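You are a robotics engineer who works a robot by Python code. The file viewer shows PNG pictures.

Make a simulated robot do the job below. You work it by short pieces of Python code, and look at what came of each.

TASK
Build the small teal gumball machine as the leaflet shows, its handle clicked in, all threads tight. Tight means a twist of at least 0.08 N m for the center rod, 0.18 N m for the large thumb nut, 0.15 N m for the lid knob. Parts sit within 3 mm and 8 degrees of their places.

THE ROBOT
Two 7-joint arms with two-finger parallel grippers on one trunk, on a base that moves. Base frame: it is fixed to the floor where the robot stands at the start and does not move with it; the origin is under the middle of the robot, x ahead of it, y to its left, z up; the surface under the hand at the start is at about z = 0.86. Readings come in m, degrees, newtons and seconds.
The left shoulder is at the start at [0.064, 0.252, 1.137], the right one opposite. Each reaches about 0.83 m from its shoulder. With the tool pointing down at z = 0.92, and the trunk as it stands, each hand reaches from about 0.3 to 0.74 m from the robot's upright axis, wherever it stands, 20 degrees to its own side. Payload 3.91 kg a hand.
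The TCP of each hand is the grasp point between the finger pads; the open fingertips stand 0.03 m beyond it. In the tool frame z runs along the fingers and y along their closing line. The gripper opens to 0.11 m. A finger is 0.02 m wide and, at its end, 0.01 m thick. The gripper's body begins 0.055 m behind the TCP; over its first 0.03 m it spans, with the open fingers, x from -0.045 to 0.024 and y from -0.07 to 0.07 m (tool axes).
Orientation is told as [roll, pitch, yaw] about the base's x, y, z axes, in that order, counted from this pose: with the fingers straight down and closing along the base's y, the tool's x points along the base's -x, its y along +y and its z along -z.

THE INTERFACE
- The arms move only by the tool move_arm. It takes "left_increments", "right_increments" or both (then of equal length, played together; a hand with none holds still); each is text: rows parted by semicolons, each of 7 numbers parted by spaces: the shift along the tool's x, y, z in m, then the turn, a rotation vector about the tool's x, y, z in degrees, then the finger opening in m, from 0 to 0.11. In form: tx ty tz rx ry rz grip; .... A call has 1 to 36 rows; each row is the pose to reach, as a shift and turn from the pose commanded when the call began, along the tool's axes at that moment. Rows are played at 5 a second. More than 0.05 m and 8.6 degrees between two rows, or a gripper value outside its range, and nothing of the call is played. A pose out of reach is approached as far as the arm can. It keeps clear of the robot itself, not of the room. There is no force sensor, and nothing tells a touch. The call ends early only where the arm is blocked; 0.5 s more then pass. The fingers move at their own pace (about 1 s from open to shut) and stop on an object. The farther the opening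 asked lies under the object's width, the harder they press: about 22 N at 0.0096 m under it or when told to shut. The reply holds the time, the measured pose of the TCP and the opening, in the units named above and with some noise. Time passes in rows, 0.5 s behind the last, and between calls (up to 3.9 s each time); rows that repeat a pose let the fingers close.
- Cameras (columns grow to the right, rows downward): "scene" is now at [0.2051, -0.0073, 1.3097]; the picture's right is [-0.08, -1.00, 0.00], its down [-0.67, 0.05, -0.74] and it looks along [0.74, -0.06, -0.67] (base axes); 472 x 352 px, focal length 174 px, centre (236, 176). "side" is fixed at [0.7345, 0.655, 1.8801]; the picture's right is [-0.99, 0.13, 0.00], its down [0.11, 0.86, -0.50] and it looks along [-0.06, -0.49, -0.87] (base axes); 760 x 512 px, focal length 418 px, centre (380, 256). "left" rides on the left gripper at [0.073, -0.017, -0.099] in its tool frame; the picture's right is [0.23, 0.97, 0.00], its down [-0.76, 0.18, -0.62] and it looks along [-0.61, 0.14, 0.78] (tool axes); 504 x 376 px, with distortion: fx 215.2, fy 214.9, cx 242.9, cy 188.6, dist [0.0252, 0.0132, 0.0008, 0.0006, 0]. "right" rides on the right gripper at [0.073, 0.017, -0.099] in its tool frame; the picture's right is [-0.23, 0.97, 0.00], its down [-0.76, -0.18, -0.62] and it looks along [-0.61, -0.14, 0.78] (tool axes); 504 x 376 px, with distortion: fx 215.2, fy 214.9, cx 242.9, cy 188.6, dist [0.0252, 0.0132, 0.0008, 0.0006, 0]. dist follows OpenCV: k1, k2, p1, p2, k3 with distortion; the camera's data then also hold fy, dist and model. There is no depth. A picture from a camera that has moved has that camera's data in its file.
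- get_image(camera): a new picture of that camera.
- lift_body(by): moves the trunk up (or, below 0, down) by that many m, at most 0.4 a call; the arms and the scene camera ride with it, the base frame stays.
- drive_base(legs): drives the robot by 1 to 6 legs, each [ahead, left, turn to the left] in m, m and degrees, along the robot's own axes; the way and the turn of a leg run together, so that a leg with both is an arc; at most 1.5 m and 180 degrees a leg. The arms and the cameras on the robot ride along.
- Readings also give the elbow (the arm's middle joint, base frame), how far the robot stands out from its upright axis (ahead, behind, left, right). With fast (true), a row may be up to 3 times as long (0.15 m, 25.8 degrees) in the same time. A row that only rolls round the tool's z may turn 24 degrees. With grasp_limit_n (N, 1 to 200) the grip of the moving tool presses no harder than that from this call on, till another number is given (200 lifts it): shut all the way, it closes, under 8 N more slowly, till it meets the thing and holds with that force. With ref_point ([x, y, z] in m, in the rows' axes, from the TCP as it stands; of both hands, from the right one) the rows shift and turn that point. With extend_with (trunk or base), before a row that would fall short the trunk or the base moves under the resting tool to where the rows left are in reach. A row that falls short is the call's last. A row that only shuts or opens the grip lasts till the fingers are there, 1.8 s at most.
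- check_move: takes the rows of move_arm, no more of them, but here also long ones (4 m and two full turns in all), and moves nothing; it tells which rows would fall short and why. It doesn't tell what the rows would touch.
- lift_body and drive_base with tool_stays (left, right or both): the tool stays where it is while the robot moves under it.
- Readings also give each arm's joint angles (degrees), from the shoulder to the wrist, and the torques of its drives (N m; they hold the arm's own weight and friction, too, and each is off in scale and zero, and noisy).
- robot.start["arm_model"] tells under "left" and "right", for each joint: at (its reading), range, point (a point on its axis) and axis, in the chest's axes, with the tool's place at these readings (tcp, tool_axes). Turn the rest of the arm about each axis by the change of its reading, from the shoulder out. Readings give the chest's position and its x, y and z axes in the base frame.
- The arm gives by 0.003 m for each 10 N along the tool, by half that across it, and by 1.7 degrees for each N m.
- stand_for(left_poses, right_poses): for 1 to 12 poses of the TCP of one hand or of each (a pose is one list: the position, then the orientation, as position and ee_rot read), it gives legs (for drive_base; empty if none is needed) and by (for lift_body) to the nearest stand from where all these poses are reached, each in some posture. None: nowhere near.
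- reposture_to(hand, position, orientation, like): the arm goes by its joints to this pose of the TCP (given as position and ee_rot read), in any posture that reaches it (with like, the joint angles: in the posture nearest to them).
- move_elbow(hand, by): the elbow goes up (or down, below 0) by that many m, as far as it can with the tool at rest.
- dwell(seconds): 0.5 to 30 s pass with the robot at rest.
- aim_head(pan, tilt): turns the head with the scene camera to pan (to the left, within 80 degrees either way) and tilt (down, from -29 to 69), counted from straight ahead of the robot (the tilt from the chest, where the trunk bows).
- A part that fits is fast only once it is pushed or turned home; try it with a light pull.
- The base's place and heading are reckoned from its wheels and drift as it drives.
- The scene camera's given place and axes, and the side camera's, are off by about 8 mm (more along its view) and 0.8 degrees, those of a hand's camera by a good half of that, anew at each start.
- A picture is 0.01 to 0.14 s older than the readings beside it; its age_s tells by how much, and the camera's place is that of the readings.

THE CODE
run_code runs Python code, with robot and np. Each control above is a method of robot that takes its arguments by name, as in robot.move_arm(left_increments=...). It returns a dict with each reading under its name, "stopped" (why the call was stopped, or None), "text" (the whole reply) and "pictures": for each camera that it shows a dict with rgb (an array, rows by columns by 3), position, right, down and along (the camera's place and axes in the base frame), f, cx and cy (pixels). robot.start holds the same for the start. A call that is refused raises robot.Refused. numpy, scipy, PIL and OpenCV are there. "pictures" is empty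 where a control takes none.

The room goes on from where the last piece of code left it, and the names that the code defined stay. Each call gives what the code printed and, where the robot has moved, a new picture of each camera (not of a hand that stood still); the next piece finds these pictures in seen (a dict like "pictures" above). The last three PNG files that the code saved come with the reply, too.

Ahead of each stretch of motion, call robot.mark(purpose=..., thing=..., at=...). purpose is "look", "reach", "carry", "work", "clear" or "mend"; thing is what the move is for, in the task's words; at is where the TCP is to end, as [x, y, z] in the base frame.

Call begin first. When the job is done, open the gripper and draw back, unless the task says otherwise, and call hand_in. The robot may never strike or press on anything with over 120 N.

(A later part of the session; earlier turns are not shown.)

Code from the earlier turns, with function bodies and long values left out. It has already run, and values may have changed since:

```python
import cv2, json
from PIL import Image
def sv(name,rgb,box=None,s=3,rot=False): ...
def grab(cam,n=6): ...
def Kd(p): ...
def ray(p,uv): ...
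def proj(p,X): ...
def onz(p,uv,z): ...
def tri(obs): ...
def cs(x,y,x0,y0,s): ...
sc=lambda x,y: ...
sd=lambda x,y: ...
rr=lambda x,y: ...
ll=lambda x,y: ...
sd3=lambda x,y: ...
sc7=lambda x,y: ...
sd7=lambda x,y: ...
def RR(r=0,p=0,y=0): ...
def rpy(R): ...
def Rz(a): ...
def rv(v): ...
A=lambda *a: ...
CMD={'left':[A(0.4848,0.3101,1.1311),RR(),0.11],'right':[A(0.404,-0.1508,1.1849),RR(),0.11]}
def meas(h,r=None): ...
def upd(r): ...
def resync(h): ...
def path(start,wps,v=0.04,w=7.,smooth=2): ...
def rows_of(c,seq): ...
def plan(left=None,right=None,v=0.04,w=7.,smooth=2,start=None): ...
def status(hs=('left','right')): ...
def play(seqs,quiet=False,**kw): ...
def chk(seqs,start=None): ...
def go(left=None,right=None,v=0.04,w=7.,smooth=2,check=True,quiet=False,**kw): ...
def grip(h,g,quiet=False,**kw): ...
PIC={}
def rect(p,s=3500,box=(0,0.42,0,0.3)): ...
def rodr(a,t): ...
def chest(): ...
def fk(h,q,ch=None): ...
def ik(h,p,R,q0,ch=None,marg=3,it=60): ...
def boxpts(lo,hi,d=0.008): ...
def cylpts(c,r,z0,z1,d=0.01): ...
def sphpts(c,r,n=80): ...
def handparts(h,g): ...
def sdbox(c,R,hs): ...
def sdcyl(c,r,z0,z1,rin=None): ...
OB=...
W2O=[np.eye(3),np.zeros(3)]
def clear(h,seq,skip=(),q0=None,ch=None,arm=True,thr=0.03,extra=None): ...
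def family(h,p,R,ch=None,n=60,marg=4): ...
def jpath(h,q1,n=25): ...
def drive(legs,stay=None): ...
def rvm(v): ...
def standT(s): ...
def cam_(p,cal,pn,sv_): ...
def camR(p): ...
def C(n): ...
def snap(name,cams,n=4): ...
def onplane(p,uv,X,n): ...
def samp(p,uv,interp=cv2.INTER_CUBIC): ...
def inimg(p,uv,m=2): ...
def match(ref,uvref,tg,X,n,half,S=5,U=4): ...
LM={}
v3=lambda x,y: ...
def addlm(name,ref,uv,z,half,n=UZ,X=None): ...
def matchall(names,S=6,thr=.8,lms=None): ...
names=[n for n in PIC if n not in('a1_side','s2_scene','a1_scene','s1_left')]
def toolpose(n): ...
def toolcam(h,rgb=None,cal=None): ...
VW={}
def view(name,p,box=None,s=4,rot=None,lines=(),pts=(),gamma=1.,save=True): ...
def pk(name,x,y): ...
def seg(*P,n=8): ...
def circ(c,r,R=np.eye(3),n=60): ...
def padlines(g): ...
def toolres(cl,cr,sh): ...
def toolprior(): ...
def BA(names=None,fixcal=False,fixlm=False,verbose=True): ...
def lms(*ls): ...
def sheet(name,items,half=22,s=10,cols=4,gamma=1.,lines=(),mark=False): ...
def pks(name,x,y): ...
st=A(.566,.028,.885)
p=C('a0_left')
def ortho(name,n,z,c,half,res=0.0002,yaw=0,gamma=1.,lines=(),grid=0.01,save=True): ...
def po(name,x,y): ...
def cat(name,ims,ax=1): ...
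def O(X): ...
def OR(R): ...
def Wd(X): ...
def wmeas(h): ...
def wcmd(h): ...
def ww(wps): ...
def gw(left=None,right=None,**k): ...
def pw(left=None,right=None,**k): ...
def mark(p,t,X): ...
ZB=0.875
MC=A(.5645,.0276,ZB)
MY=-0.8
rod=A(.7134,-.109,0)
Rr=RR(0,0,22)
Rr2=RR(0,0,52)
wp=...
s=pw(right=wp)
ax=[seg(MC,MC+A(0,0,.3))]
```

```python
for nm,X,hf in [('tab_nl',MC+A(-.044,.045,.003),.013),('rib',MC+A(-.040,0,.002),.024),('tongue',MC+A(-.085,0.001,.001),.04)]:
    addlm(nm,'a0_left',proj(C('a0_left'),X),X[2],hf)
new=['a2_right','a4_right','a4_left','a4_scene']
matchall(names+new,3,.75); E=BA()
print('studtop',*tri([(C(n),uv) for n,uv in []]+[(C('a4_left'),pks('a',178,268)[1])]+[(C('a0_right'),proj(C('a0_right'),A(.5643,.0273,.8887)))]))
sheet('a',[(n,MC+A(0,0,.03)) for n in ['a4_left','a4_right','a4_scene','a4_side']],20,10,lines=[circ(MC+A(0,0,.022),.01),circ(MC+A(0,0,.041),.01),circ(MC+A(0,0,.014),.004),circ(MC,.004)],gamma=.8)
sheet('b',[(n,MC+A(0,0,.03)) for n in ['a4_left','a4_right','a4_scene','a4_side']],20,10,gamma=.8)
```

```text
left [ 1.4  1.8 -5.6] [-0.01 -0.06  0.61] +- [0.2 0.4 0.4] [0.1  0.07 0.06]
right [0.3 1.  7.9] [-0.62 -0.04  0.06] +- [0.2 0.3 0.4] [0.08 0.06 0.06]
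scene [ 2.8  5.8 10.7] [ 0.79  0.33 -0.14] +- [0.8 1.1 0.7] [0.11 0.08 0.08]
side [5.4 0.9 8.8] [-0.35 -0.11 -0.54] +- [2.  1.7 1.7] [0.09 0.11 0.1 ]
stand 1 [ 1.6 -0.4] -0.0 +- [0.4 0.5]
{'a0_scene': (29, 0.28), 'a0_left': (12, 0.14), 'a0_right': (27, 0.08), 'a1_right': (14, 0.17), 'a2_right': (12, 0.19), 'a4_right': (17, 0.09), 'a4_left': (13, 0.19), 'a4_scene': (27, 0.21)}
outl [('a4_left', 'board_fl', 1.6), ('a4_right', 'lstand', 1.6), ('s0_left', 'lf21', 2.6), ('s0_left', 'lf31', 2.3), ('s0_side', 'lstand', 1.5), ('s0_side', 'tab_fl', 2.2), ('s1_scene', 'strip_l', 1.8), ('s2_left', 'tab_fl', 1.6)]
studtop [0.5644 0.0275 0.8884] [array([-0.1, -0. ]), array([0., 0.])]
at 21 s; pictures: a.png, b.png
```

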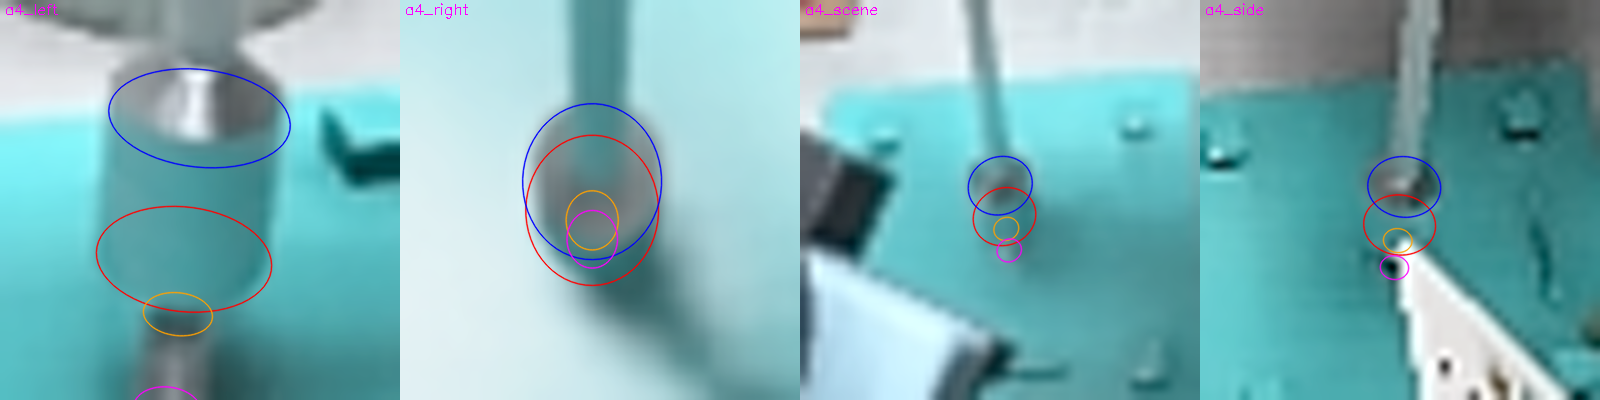

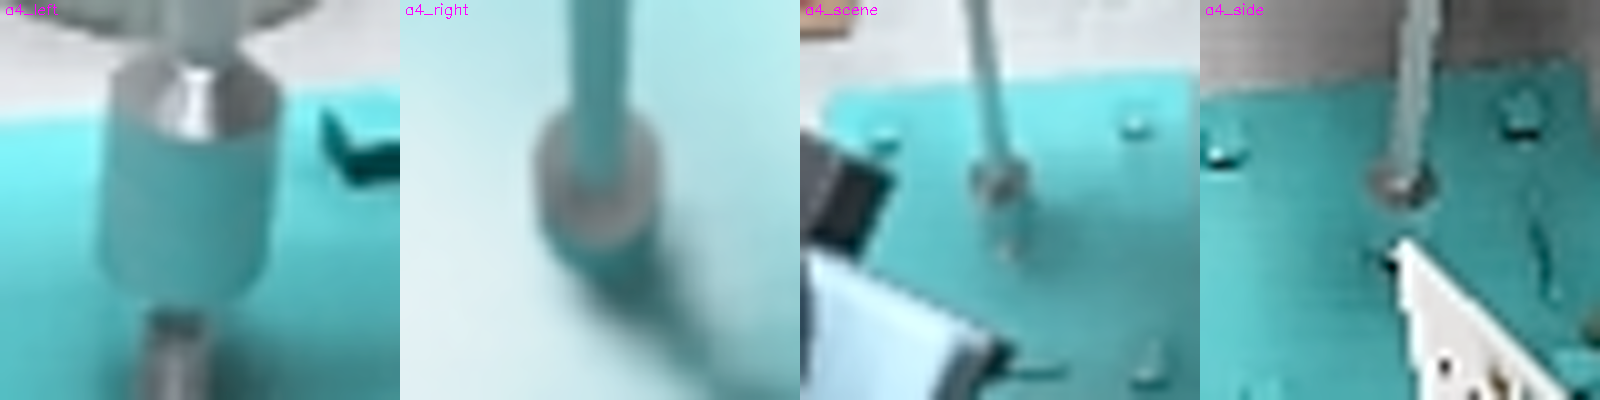

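```python
p0,R_=wcmd('right'); pt=p0+A(-.0008,.0003,0)
r=gw(right=[(pt+A(0,0,-.004),None,None,.004),(pt+A(0,0,-.014),None,None,.004)])
snap('a5',['left'])
sheet('a',[(n,MC+A(0,0,.02)) for n in ['a4_left','a5_left']],25,10,lines=[circ(MC+A(0,0,.009),.01),circ(MC,.01)],gamma=.8,cols=2)
```

```text
right pos [0.5622 0.026  1.1529] rot [-0.1, 0.2, 52.1] grip 0.0075 | err mm [ 0.3 -1.9 -0.1] deg [-0.22  0.04  0.1 ]
   q [109.0, 8.4, -83.4, 89.9, -81.7, 97.9, -149.5] tau [17.02, 0.8, 9.03, -0.48, -0.07, -0.15, 0.06] elbow [0.4918, -0.2689, 1.2998]
   t 22.5 base [0.1514, -0.0001, 0.0] chest [0.1463, -0.0001, 1.2505] trunk [-0.5, 0.014]
at 23 s; pictures: scene, right, side, a.png
```

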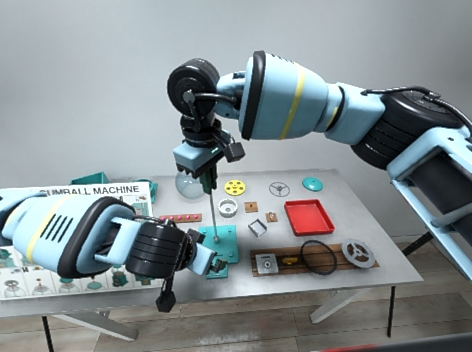

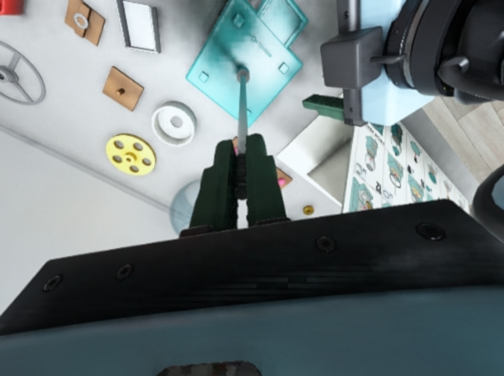

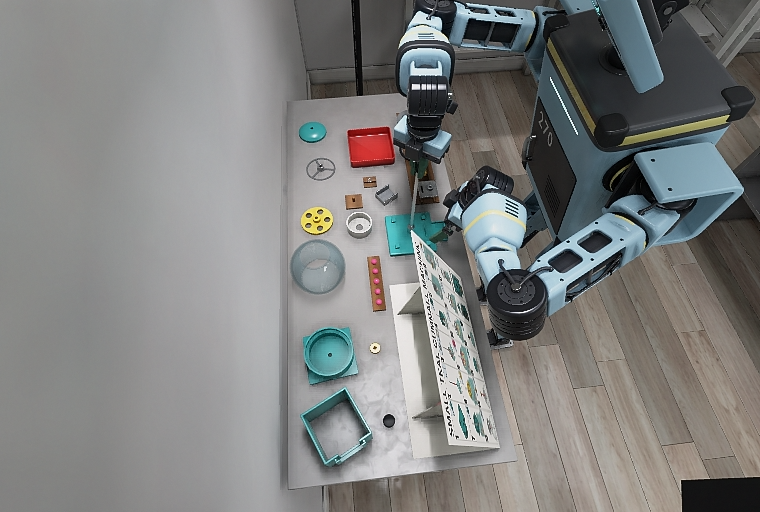

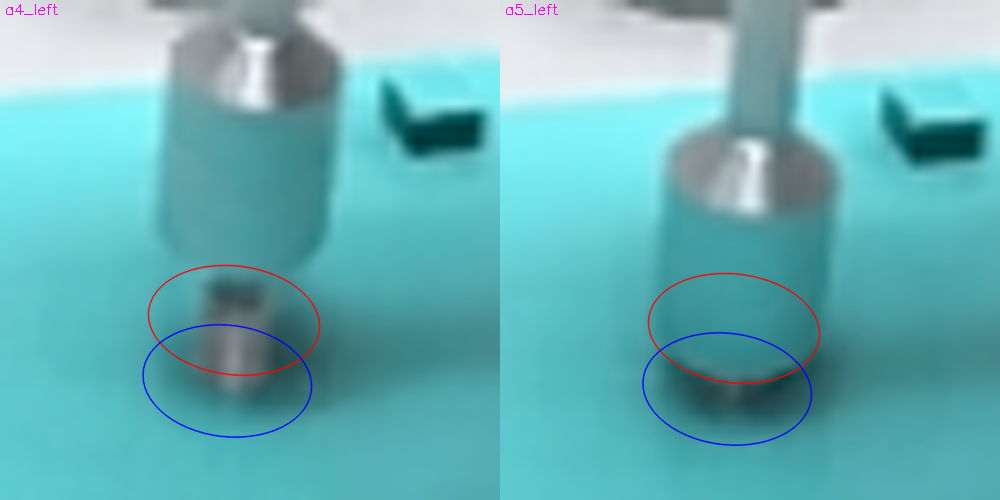

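```python
mark('work','center rod',A(MC[0],MC[1],1.145))
p0,R_=wcmd('right')
r=gw(right=[(p0+A(0.0002,.001,-.005),None,None,.003)])
snap('a6',['left'])
sheet('a',[(n,MC+A(0,0,.02)) for n in ['a5_left','a6_left']],25,10,lines=[circ(MC+A(0,0,.004),.01),circ(MC,.01)],gamma=.8,cols=2)
```

```text
right pos [0.5629 0.0271 1.1514] rot [-0.1, 0.1, 52.1] grip 0.0075 | err mm [ 0.8 -1.8  3.4] deg [-0.14 -0.02  0.1 ]
   q [109.1, 8.4, -84.4, 89.8, -81.5, 96.9, -149.8] tau [14.62, -0.11, 7.01, 0.11, 0.13, -0.28, 0.05] elbow [0.493, -0.2704, 1.2972]
   t 23.7 base [0.1514, -0.0001, 0.0] chest [0.145, 0.0012, 1.2518] trunk [-0.5, 0.014]
at 24 s; pictures: scene, side, a.png
```

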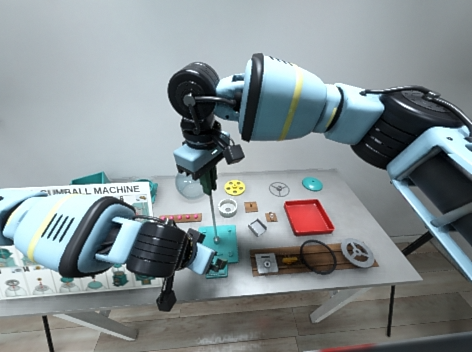

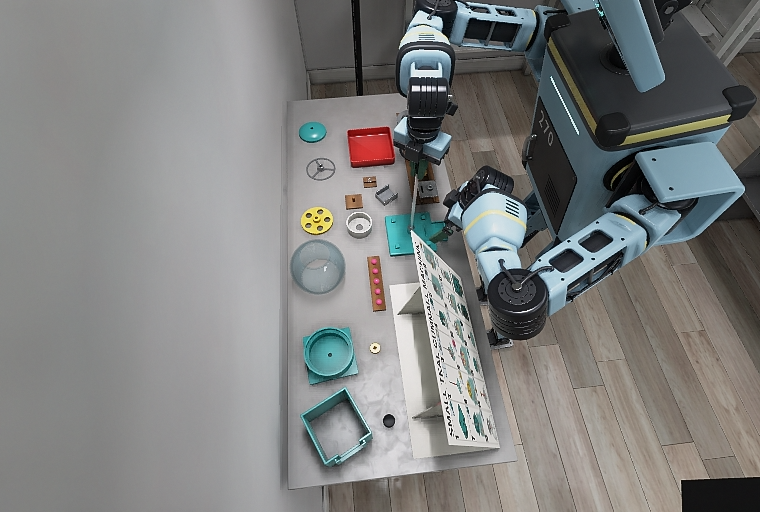

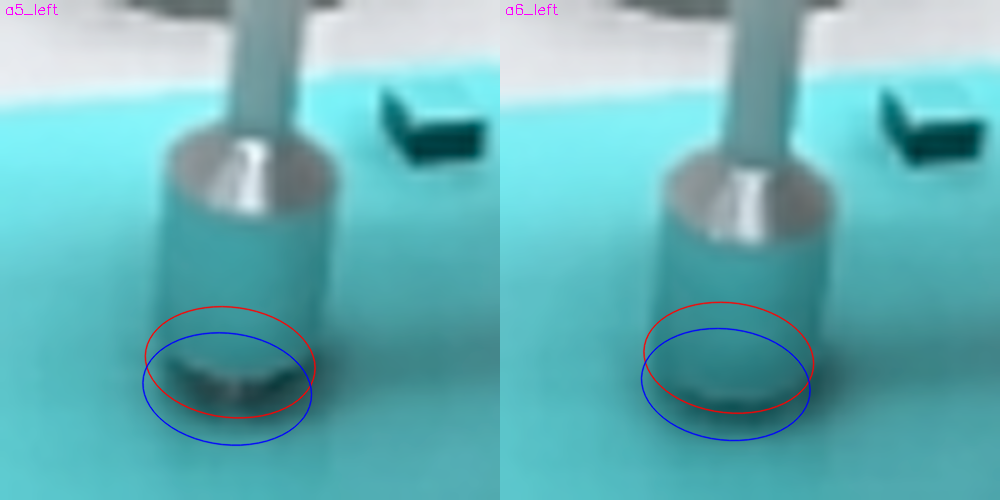

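```python
snap('a6',['right'])
print(toolpose('a6_right')[0],toolpose('a4_right')[0])
def M(x,y,z=0): return MC+Rz(MY)@A(x,y,z)
Rt=RR(0,-10,MY); pt=M(-.0905,0,.019)
wp=[(pt+A(-.004,0,.04),Rt,.088,.035),(pt,Rt,.085,.02)]
s=pw(left=wp); clear('left',s['left']); print(chk(s))
mark('reach','base plate',pt)
gw(left=wp)
snap('a7',['left'])
grip('left',0.05)
snap('a8',['left','right'])
cat('a',[view('a%d'%i,toolcam('right',PIC[n]['rgb']),(205,40,285,220),5,True,save=False,gamma=.7) for i,n in enumerate(['a4_right','a6_right','a8_right'])])
cat('b',[view('b%d'%i,n,(100,40,380,240),3,True,save=False,gamma=.8) for i,n in enumerate(['a7_left','a8_left'])]); status()
```

```text
[0.5644 0.0259 1.1507] [0.5639 0.0258 1.1667]
left 9 rows; near: {'finger-table': (3, 8)} q [  83.   18. -104.  116.   56.  -83.  102.]
every row is in reach
left pos [0.4736 0.0275 0.8927] rot [0.0, -9.9, -0.9] grip 0.0862 | err mm [ 1.2 -1.8 -1.3] deg [ 0.   0.1 -0.1]
   q [82.3, 18.4, -103.0, 115.2, 56.2, -82.9, 101.1] tau [16.09, -1.12, 5.81, 2.29, -0.23, 0.02, -0.19] elbow [0.4683, 0.3309, 1.1398]
   t 25.9 base [0.1514, -0.0001, 0.0] chest [0.145, 0.0011, 1.2521] trunk [-0.5, 0.014]
left pos [0.4735 0.028  0.8926] rot [0.1, -10.0, -0.8] grip 0.064 | err mm [ 1.1 -1.3 -1.4] deg [ 0.1  -0.    0.01]
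   q [82.3, 18.4, -103.0, 115.2, 56.2, -83.0, 101.1] tau [16.29, -1.57, 6.16, 2.57, -0.1, 0.02, -0.17] elbow [0.4683, 0.3309, 1.1398]
   t 26.6 base [0.1515, -0.0001, 0.0] chest [0.145, 0.0012, 1.2521] trunk [-0.5, 0.014]
left pos [0.4735 0.028  0.8926] rot [0.1, -10.0, -0.8] grip 0.064 | err mm [ 1.1 -1.3 -1.4] deg [ 0.1  -0.    0.01]
   q [82.3, 18.4, -103.0, 115.2, 56.2, -83.0, 101.1] tau [16.29, -1.57, 6.16, 2.57, -0.1, 0.02, -0.17] elbow [0.4683, 0.3309, 1.1398]
right pos [0.5629 0.0271 1.1514] rot [-0.1, 0.1, 52.1] grip 0.0075 | err mm [ 0.8 -1.8  3.4] deg [-0.14 -0.02  0.1 ]
   q [109.0, 8.4, -84.5, 89.8, -81.5, 96.9, -149.8] tau [14.67, -0.51, 7.08, -0.51, 0.06, -0.28, 0.02] elbow [0.493, -0.2704, 1.2972]
   t 26.6 base [0.1515, -0.0001, 0.0] chest [0.145, 0.0012, 1.2521] trunk [-0.5, 0.014]
at 27 s; pictures: scene, left, side, a.png, b.png
```

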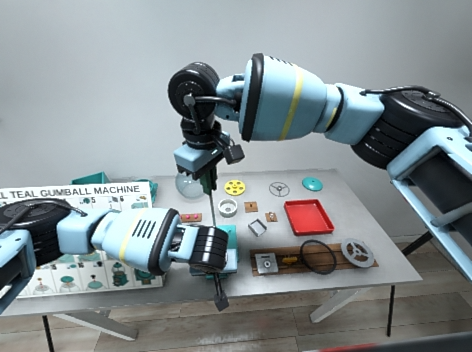

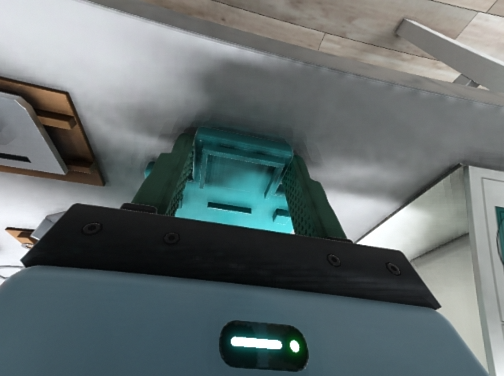

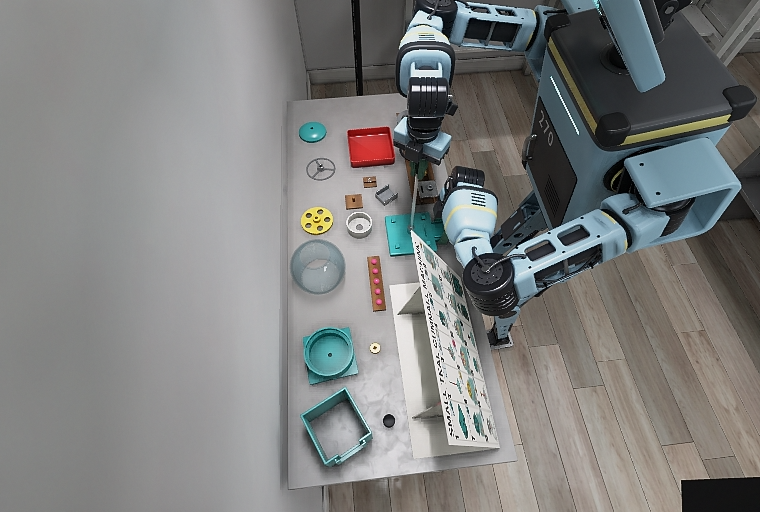

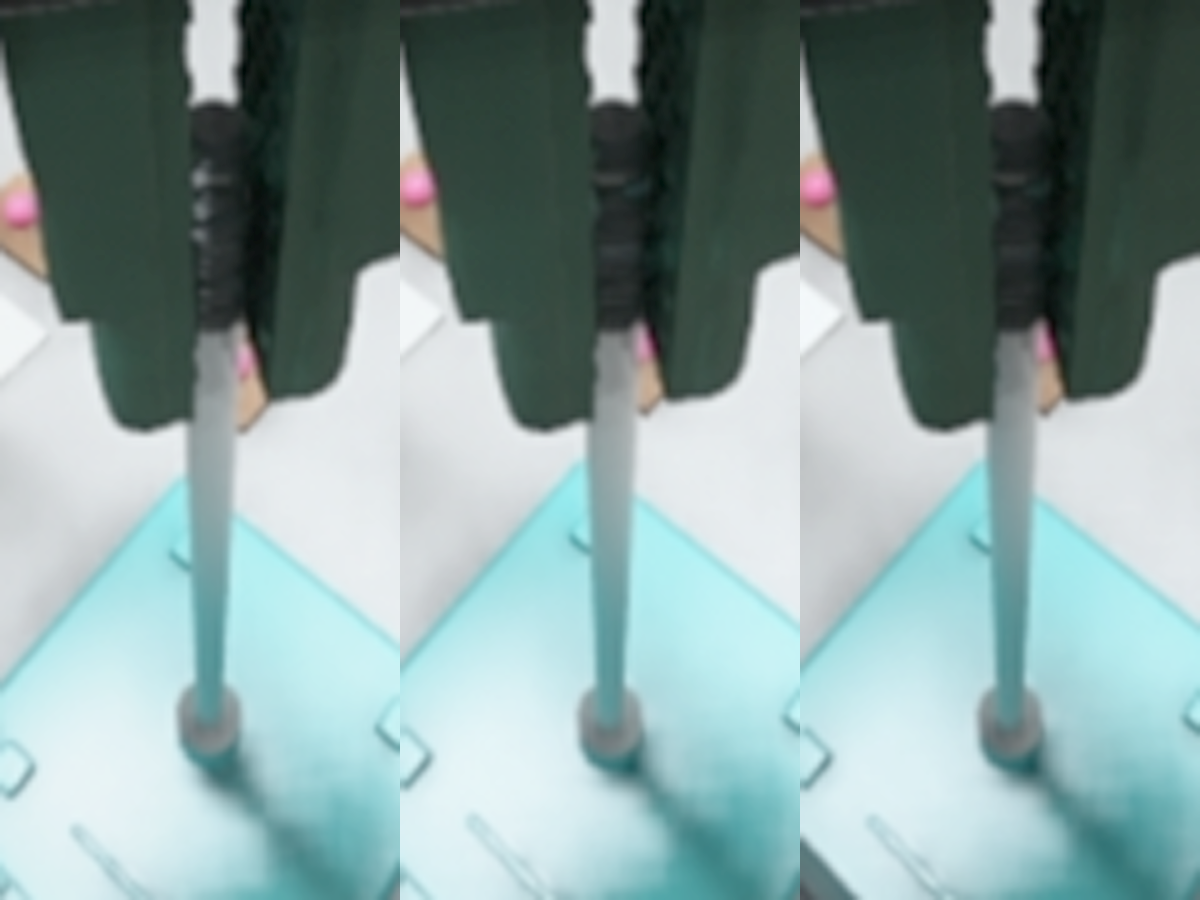

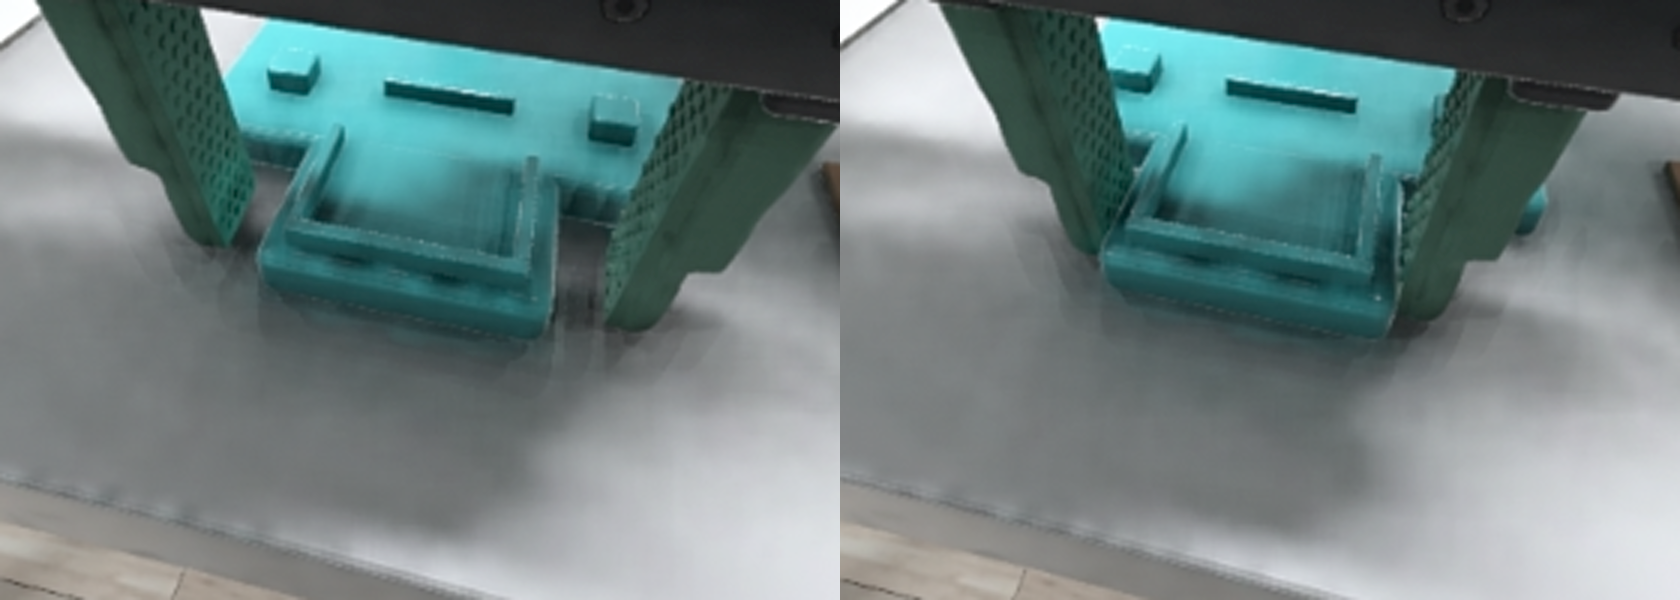

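```python
def roll(h,ang,step=20.,dz=0.,g=None,ref=None,quiet=False,**kw):
    p,R,g0=CMD[h]; n=int(np.ceil(abs(ang)/step)); g=g0 if g is None else g
    u=np.r_[0.5,np.ones(n-1),0.5] if n>2 else np.ones(n); u=np.cumsum(u)/u.sum()
    rows='; '.join('0 0 %.5f 0 0 %.3f %.4f'%(dz*t,ang*t,g) for t in u)
    c=robot.check_move(**{h+'_increments':rows})['text']
    if 'every row is in reach' not in c: raise RuntimeError(c)
    r=upd(robot.move_arm(**{h+'_increments':rows},**kw))
    CMD[h]=[p+R[:,2]*dz,R@rv([0,0,ang]),g]
    if r['stopped']: print('STOPPED',r['text']); resync(h)
    if not quiet: status([h])
    return r
mark('work','center rod',A(MC[0],MC[1],1.148))
r=roll('right',310,dz=0.001); print([l for l in r['text'].split('\n') if 'allow' in l])
snap('a9',['right'])
cat('a',[view('a%d'%i,toolcam('right',PIC[n]['rgb']),(205,40,285,220),5,True,save=False,gamma=.7) for i,n in enumerate(['a8_right','a9_right'])])
```

```text
right pos [0.5635 0.0281 1.1492] rot [-0.1, -0.1, 102.1] grip 0.0071 | err mm [ 1.4 -0.8  2.2] deg [ 0.12 -0.08  0.1 ]
   q [128.2, 6.5, -107.8, 89.9, -61.9, 77.2, 154.0] tau [14.14, 0.04, 7.07, -1.91, 0.32, -0.75, 0.09] elbow [0.4643, -0.2596, 1.393]
   t 30.4 base [0.1515, -0.0001, 0.0] chest [0.1455, 0.001, 1.2517] trunk [-0.5, 0.014]
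["right joints allow a turn about the tool's z of: [40.0, -330.0]"]
at 30 s; pictures: scene, right, side, a.png
```

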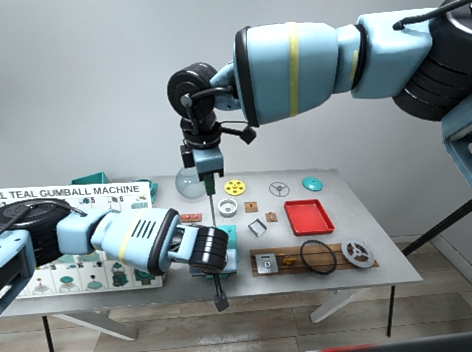

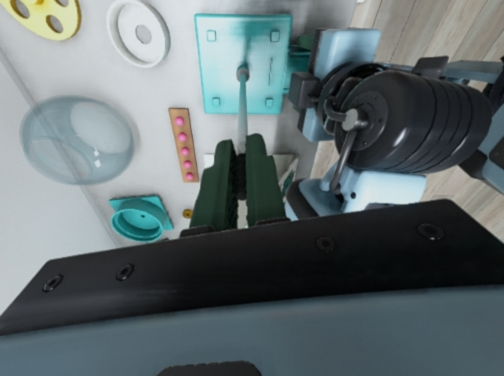

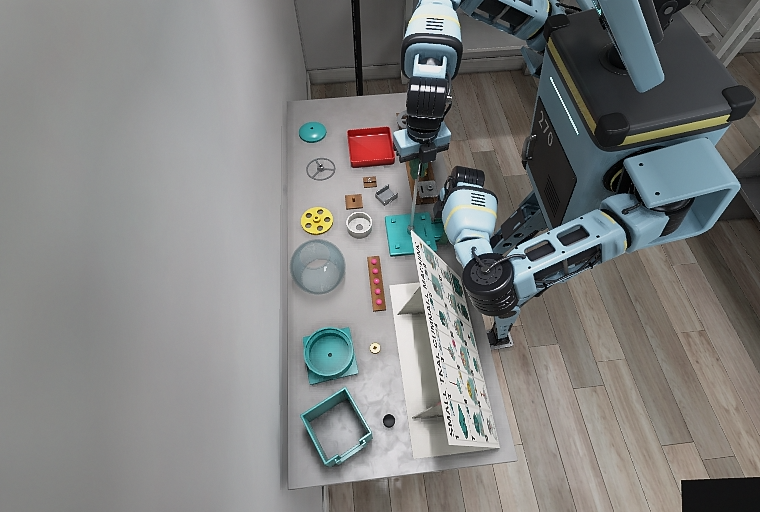

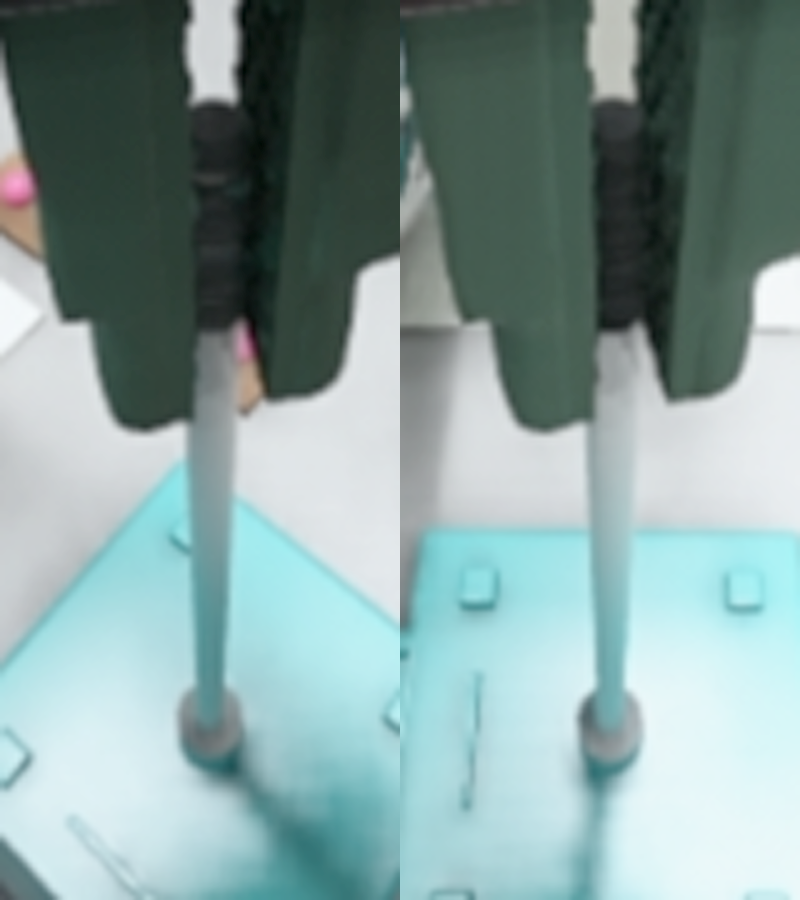

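```python
def rewind(h,ang,gopen,gclose=0.,step=23.,**kw):
    p,R,g0=CMD[h]; n=int(np.ceil(abs(ang)/step))
    rows=['0 0 0 0 0 0 %.4f'%gopen]+['0 0 0 0 0 %.3f %.4f'%(ang*(i+1)/n,gopen) for i in range(n)]+['0 0 0 0 0 %.3f %.4f'%(ang,gopen)]+['0 0 0 0 0 %.3f %.4f'%(ang,gclose)]
    rows='; '.join(rows); c=robot.check_move(**{h+'_increments':rows})['text']
    if 'every row is in reach' not in c: raise RuntimeError(c)
    r=upd(robot.move_arm(**{h+'_increments':rows},**kw)); CMD[h]=[p,R@rv([0,0,ang]),gclose]
    if r['stopped']: print('STOPPED',r['text']); resync(h)
    status([h]); return r
rewind('right',-310,0.024)
snap('a10',['right'])
r=roll('right',310,dz=0.0025)
snap('a11',['right'])
cat('a',[view('a%d'%i,toolcam('right',PIC[n]['rgb']),(205,40,285,220),5,True,save=False,gamma=.7) for i,n in enumerate(['a9_right','a10_right','a11_right'])]); status(['left'])
```

```text
right pos [0.564  0.0273 1.1472] rot [0.0, -0.2, 52.1] grip 0.0075 | err mm [ 1.9 -1.6  0.2] deg [ 0.16 -0.12  0.1 ]
   q [108.5, 8.6, -83.8, 90.3, -82.3, 97.2, -149.4] tau [16.4, -0.45, 8.77, -0.47, 0.17, -0.21, 0.06] elbow [0.4916, -0.2693, 1.2939]
   t 34.8 base [0.1515, -0.0001, 0.0] chest [0.1443, 0.0002, 1.2507] trunk [-0.5, 0.014]
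right pos [0.5634 0.0264 1.1463] rot [-0.2, -0.1, 101.6] grip 0.0075 | err mm [ 1.3 -2.5  1.8] deg [ 0.14 -0.18 -0.4 ]
   q [127.6, 6.6, -107.8, 90.2, -62.4, 76.9, 154.6] tau [14.55, 0.53, 6.82, -1.68, 0.45, -0.28, 0.04] elbow [0.4639, -0.2585, 1.3936]
   t 38.6 base [0.1514, -0.0001, 0.0] chest [0.1438, 0.0001, 1.2508] trunk [-0.5, 0.014]
left pos [0.4736 0.028  0.8926] rot [0.0, -9.9, -0.8] grip 0.064 | err mm [ 1.2 -1.3 -1.4] deg [ 0.   0.1 -0. ]
   q [82.3, 18.4, -103.0, 115.3, 56.2, -83.0, 101.2] tau [16.54, -1.31, 6.05, 2.78, -0.27, 0.02, -0.21] elbow [0.4725, 0.3291, 1.1375]
   t 38.6 base [0.1514, -0.0001, 0.0] chest [0.1438, 0.0001, 1.2508] trunk [-0.5, 0.014]
at 39 s; pictures: scene, right, side, a.png
```

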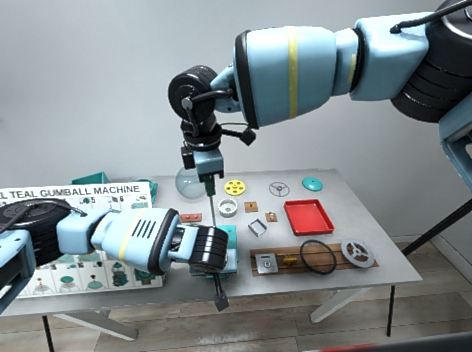

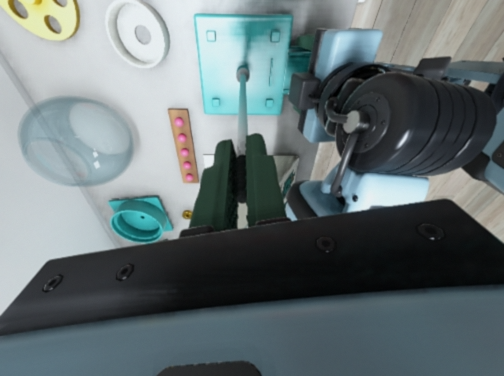

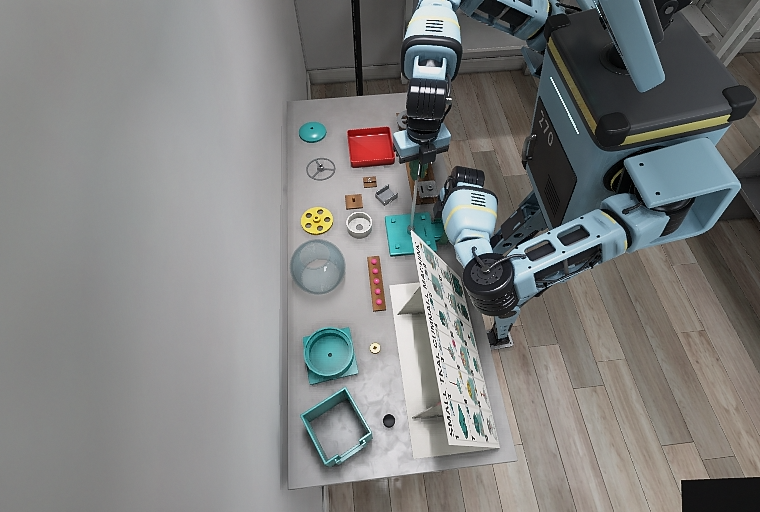

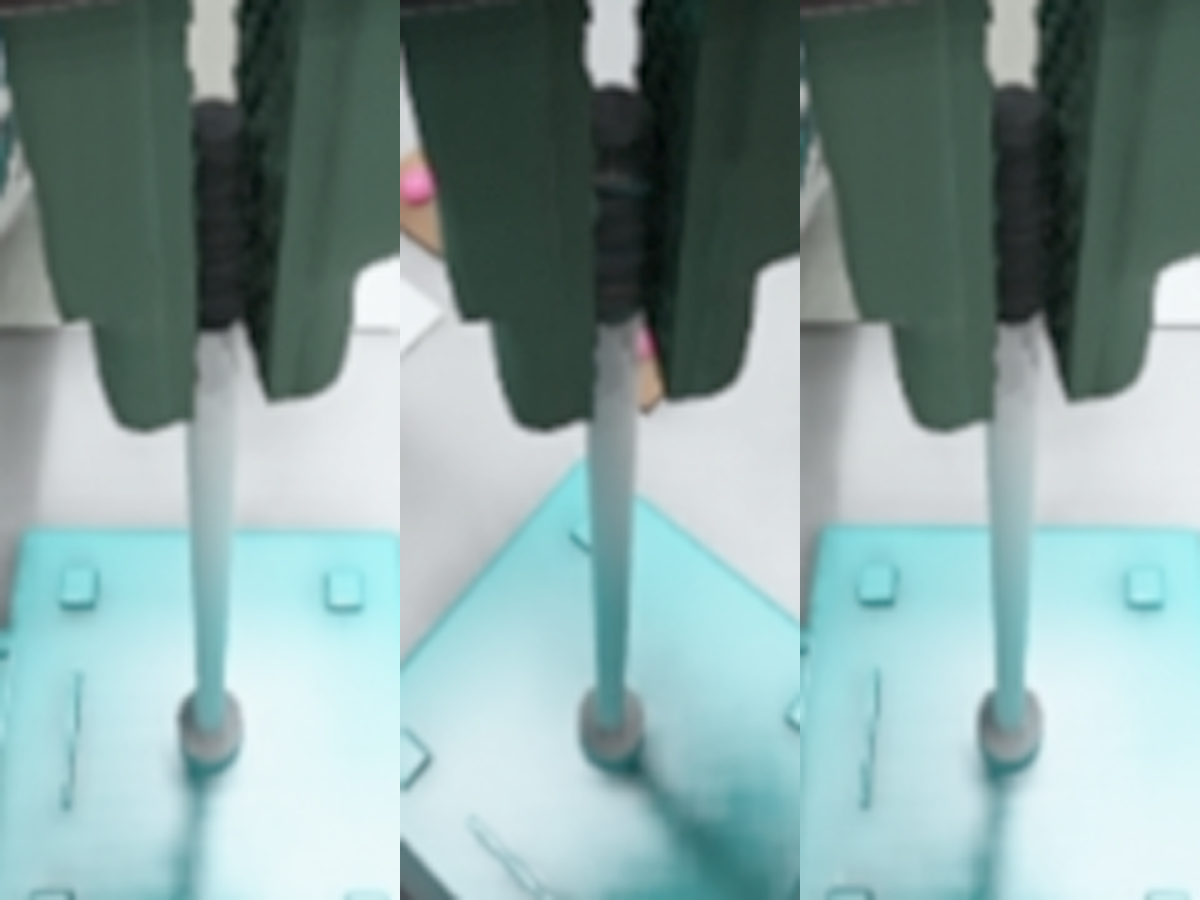

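```python
rewind('right',-325,0.022)
r=roll('right',335,dz=0.0012,step=23)
snap('a12',['right']); status(['left'])
```

```text
right pos [0.563  0.0284 1.1453] rot [-0.1, 0.0, 67.1] grip 0.0075 | err mm [ 0.9 -0.5  0.8] deg [-0.04 -0.09  0.1 ]
   q [107.9, 8.4, -84.0, 90.1, -82.7, 97.0, -164.5] tau [16.1, -0.71, 8.57, -0.17, 0.19, -0.17, 0.06] elbow [0.4916, -0.2684, 1.2941]
   t 43.2 base [0.1515, -0.0001, 0.0] chest [0.1438, -0.0, 1.2508] trunk [-0.5, 0.014]
right pos [0.5639 0.0272 1.1442] rot [-0.2, -0.1, 91.8] grip 0.0075 | err mm [ 1.8 -1.7  0.9] deg [ 0.11 -0.2  -0.2 ]
   q [128.0, 6.4, -108.3, 90.3, -62.2, 76.4, 164.5] tau [15.42, 0.95, 7.42, -1.65, 0.51, -0.05, 0.09] elbow [0.4634, -0.2607, 1.3933]
   t 46.8 base [0.1514, -0.0001, 0.0] chest [0.1449, 0.0011, 1.2525] trunk [-0.5, 0.014]
left pos [0.4736 0.028  0.8925] rot [0.0, -9.9, -0.8] grip 0.064 | err mm [ 1.2 -1.3 -1.5] deg [ 0.   0.1 -0. ]
   q [82.4, 18.4, -103.0, 115.4, 56.2, -83.1, 101.3] tau [16.78, -1.2, 6.23, 2.28, -0.12, -0.03, -0.3] elbow [0.4704, 0.3317, 1.1397]
   t 46.8 base [0.1514, -0.0001, 0.0] chest [0.1449, 0.0011, 1.2525] trunk [-0.5, 0.014]
at 47 s; pictures: scene, right, side
```

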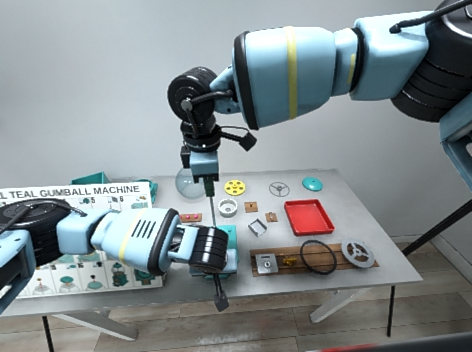

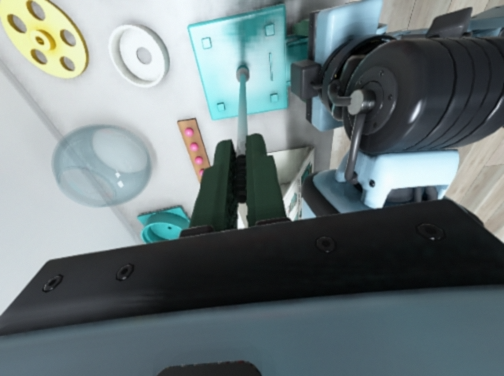

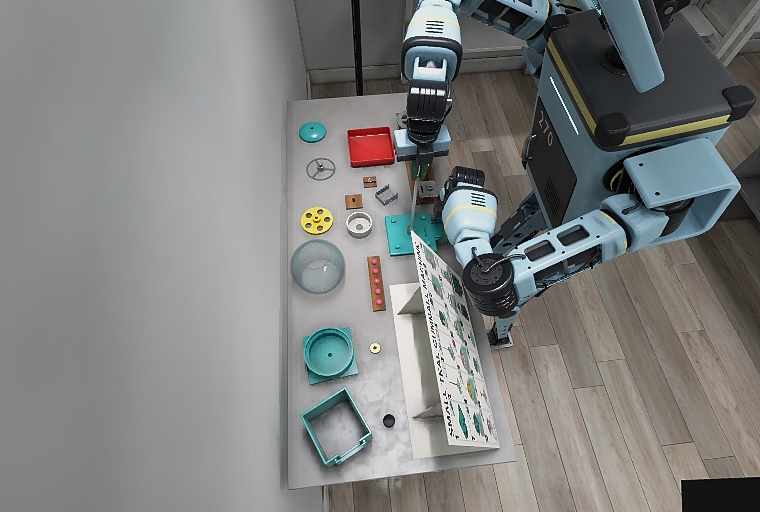

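```python
def rodtop_in_tool(n):
    p=toolcam('right',PIC[n]['rgb']); zs=np.arange(-.034,-.004,.0001)
    uv=proj(p,np.c_[zs*0-.004,zs*0,zs]); v=samp(p,uv[None])[0].mean(1); g=np.abs(np.gradient(cv2.GaussianBlur(v[None].astype(np.float32),(0,0),4)[0]))
    return zs[g.argmax()]
def rodh(n): 
    t=rodtop_in_tool(n); return n,round(t,4),'top z',round(toolpose(n)[0][2]-t,4),round(PIC[n]['st']['right_position'][2]-t,4)
rewind('right',-335,0.022)
r=roll('right',335,dz=0.0012,step=23)
snap('a13',['right']); status(['left'])
for n in ['a3','a6','a9','a10','a11','a12','a13']: print(rodh(n+'_right'))
```

```text
right pos [0.5639 0.027  1.1438] rot [0.0, 0.1, 66.9] grip 0.0074 | err mm [ 1.8 -1.9  0.5] deg [-0.09  0.04 -0.1 ]
   q [107.7, 8.5, -83.6, 90.4, -83.0, 97.3, -164.0] tau [16.29, -0.63, 8.18, 0.05, 0.23, -0.15, 0.1] elbow [0.4949, -0.2716, 1.289]
   t 51.2 base [0.1515, -0.0001, 0.0] chest [0.1451, 0.0011, 1.252] trunk [-0.5, 0.014]
right pos [0.5632 0.0265 1.1424] rot [-0.1, 0.0, 91.9] grip 0.0074 | err mm [ 1.1 -2.4  0.3] deg [ 0.  -0.1 -0.1]
   q [127.2, 6.5, -107.7, 90.4, -63.0, 76.9, 164.6] tau [15.39, 1.24, 7.52, -1.74, 0.6, -0.11, 0.06] elbow [0.4672, -0.2593, 1.3876]
   t 54.8 base [0.1514, -0.0001, 0.0] chest [0.1447, 0.001, 1.2525] trunk [-0.5, 0.014]
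left pos [0.475  0.0289 0.8934] rot [-0.1, -9.9, -0.8] grip 0.064 | err mm [ 2.6 -0.4 -0.6] deg [-0.1   0.1  -0.02]
   q [82.4, 18.5, -103.0, 115.4, 56.2, -83.1, 101.3] tau [16.81, -1.89, 6.22, 1.97, -0.17, -0.14, -0.29] elbow [0.4705, 0.3319, 1.1384]
   t 54.8 base [0.1514, -0.0001, 0.0] chest [0.1447, 0.001, 1.2525] trunk [-0.5, 0.014]
('a3_right', np.float64(-0.0322), 'top z', np.float64(1.1682), np.float64(1.1669))
('a6_right', np.float64(-0.0322), 'top z', np.float64(1.1829), np.float64(1.1836))
('a9_right', np.float64(-0.0322), 'top z', np.float64(1.1813), np.float64(1.1814))
('a10_right', np.float64(-0.0322), 'top z', np.float64(1.1792), np.float64(1.1794))
('a11_right', np.float64(-0.0322), 'top z', np.float64(1.1784), np.float64(1.1785))
('a12_right', np.float64(-0.0323), 'top z', np.float64(1.1767), np.float64(1.1765))
('a13_right', np.float64(-0.0322), 'top z', np.float64(1.176), np.float64(1.1746))
at 55 s; pictures: scene, side
```

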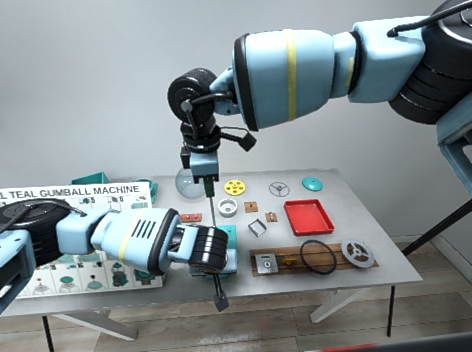

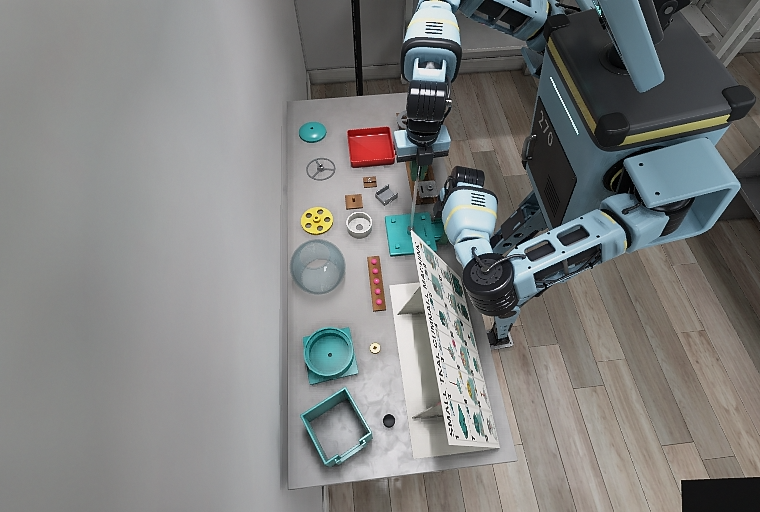

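```python
def rodtop_in_tool(n):
    p=toolcam('right',PIC[n]['rgb']); zs=np.arange(-.027,-.004,.0001)
    uv=proj(p,np.c_[zs*0-.004,zs*0,zs]); v=samp(p,uv[None])[0].mean(1); g=np.abs(np.gradient(cv2.GaussianBlur(v[None].astype(np.float32),(0,0),4)[0]))
    return zs[g.argmax()]
ns=[n+'_right' for n in ['a3','a6','a9','a10','a11','a12','a13']]
for l in ['tab_fr','tab_fl','tab_nr','tab_nl','rib','tongue']: LM[l]['off']=True
matchall(ns,4,.75); E=BA(ns,True,True)
for n in ns: print(rodh(n))
cat('a',[view('a%d'%i,toolcam('right',PIC[n]['rgb']),(225,55,262,215),6,True,save=False,gamma=.6) for i,n in enumerate(ns)])
```

```text
stand 1 [0.3 0.6] 0.3 +- [0.3 0.3]
{'a3_right': (13, 0.29), 'a6_right': (17, 0.22), 'a9_right': (10, 0.71), 'a10_right': (10, 0.59), 'a11_right': (9, 0.79), 'a12_right': (8, 0.89), 'a13_right': (9, 0.48)}
outl [('a12_right', 'lf55', 1.6), ('a13_right', 'lf45', 2.1), ('a3_right', 'strip_l', 1.9), ('a6_right', 'lstand', 3.7), ('a6_right', 'strip_r', 2.8), ('a9_right', 'lstand', 1.8), ('a9_right', 'lf06', 6.2), ('a9_right', 'lf55', 3.2)]
('a3_right', np.float64(-0.0137), 'top z', np.float64(1.1498), np.float64(1.1484))
('a6_right', np.float64(-0.0138), 'top z', np.float64(1.1651), np.float64(1.1652))
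('a9_right', np.float64(-0.014), 'top z', np.float64(1.1635), np.float64(1.1632))
('a10_right', np.float64(-0.0161), 'top z', np.float64(1.1637), np.float64(1.1633))
('a11_right', np.float64(-0.0161), 'top z', np.float64(1.1625), np.float64(1.1624))
('a12_right', np.float64(-0.0162), 'top z', np.float64(1.1607), np.float64(1.1604))
('a13_right', np.float64(-0.0169), 'top z', np.float64(1.1604), np.float64(1.1593))
at 55 s; pictures: a.png
```

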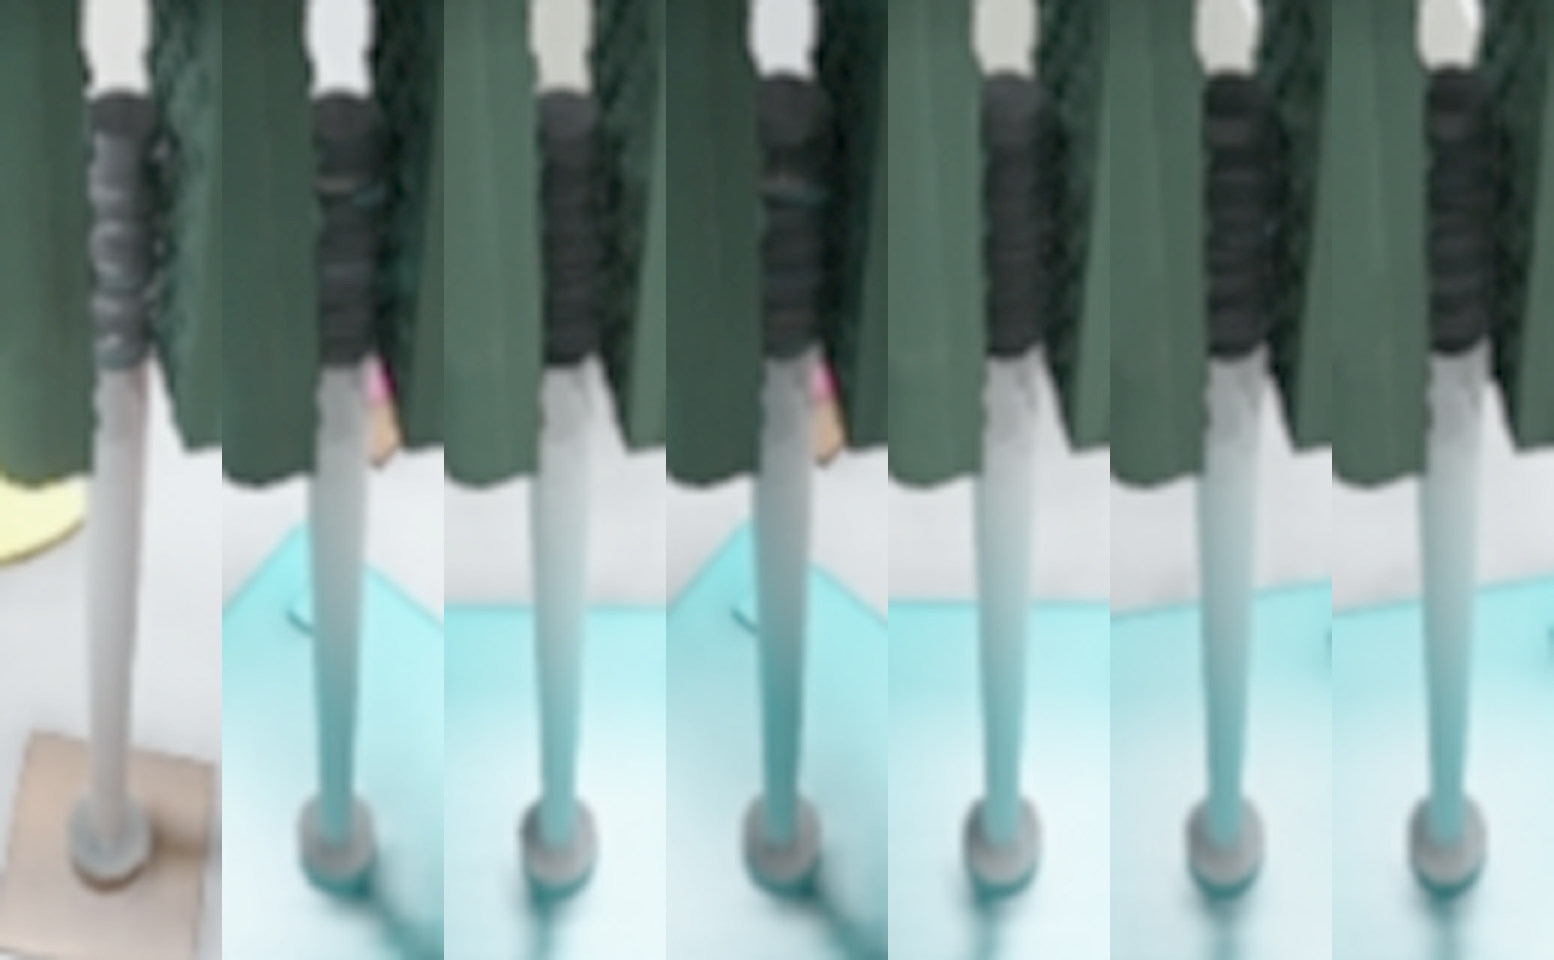

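```python
E=BA()
rewind('right',-335,0.022)
snap('a14',['right'])
r=roll('right',335,dz=0.0,step=23)
snap('a15',['right']); status(['left'])
for n in ['a12','a13','a14','a15']: print(rodh(n+'_right'))
```

```text
left [ 1.4  1.7 -4.9] [-0.06 -0.06  0.63] +- [0.2 0.3 0.4] [0.09 0.07 0.05]
right [0.2 0.8 8.6] [-0.73 -0.02  0.03] +- [0.2 0.3 0.4] [0.06 0.06 0.05]
scene [ 3.   6.1 11.6] [ 0.85  0.33 -0.1 ] +- [0.8 1.  0.7] [0.11 0.08 0.08]
side [5.4 0.5 8.6] [-0.39 -0.16 -0.51] +- [1.9 1.7 1.6] [0.09 0.1  0.1 ]
stand 1 [ 1.4 -0.1] 0.06 +- [0.4 0.4]
{'a4_left': (13, 0.24), 'a4_scene': (27, 0.23), 'a6_right': (17, 0.18), 'a9_right': (10, 0.86), 'a10_right': (10, 0.39), 'a11_right': (9, 0.88), 'a12_right': (8, 0.86), 'a13_right': (9, 0.74)}
outl [('s0_left', 'lf21', 2.6), ('s0_left', 'lf31', 2.4), ('s0_right', 'ball4', 1.7), ('s0_side', 'lstand', 1.6), ('s0_side', 'tab_fl', 2.2), ('s1_right', 'ball4', 1.7), ('s1_scene', 'strip_l', 1.9), ('s2_left', 'tab_fl', 1.6)]
right pos [0.5633 0.0265 1.1424] rot [-0.1, 0.0, 67.1] grip 0.0075 | err mm [ 1.2 -2.4  0.3] deg [-0.04 -0.09  0.1 ]
   q [107.5, 8.5, -84.0, 90.3, -83.2, 97.0, -164.4] tau [15.78, 0.11, 8.83, -0.46, 0.17, -0.16, 0.05] elbow [0.4943, -0.2732, 1.2919]
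   t 59.2 base [0.1515, -0.0001, 0.0] chest [0.1437, 0.0014, 1.2521] trunk [-0.5, 0.014]
right pos [0.5625 0.0277 1.1433] rot [-0.2, 0.1, 92.0] grip 0.0075 | err mm [ 0.4 -1.2  1.2] deg [-0.09 -0.2   0.  ]
   q [126.4, 6.5, -106.9, 90.3, -63.9, 77.5, 165.0] tau [15.56, 1.26, 7.56, -2.29, 0.51, 0.06, 0.06] elbow [0.4676, -0.2573, 1.3838]
   t 62.8 base [0.1515, -0.0001, 0.0] chest [0.144, 0.0015, 1.2519] trunk [-0.5, 0.014]
left pos [0.475  0.0289 0.8935] rot [-0.1, -9.9, -0.8] grip 0.064 | err mm [ 2.6 -0.4 -0.5] deg [-0.1   0.1  -0.02]
   q [82.3, 18.5, -103.0, 115.3, 56.2, -83.0, 101.3] tau [16.65, -1.86, 5.8, 2.54, -0.38, -0.22, -0.19] elbow [0.4709, 0.3281, 1.1391]
   t 62.8 base [0.1515, -0.0001, 0.0] chest [0.144, 0.0015, 1.2519] trunk [-0.5, 0.014]
('a12_right', np.float64(-0.0161), 'top z', np.float64(1.1606), np.float64(1.1603))
('a13_right', np.float64(-0.0167), 'top z', np.float64(1.1602), np.float64(1.1591))
('a14_right', np.float64(-0.0168), 'top z', np.float64(1.1578), np.float64(1.1592))
('a15_right', np.float64(-0.0155), 'top z', np.float64(1.1565), np.float64(1.1588))
at 63 s; pictures: scene, side
```

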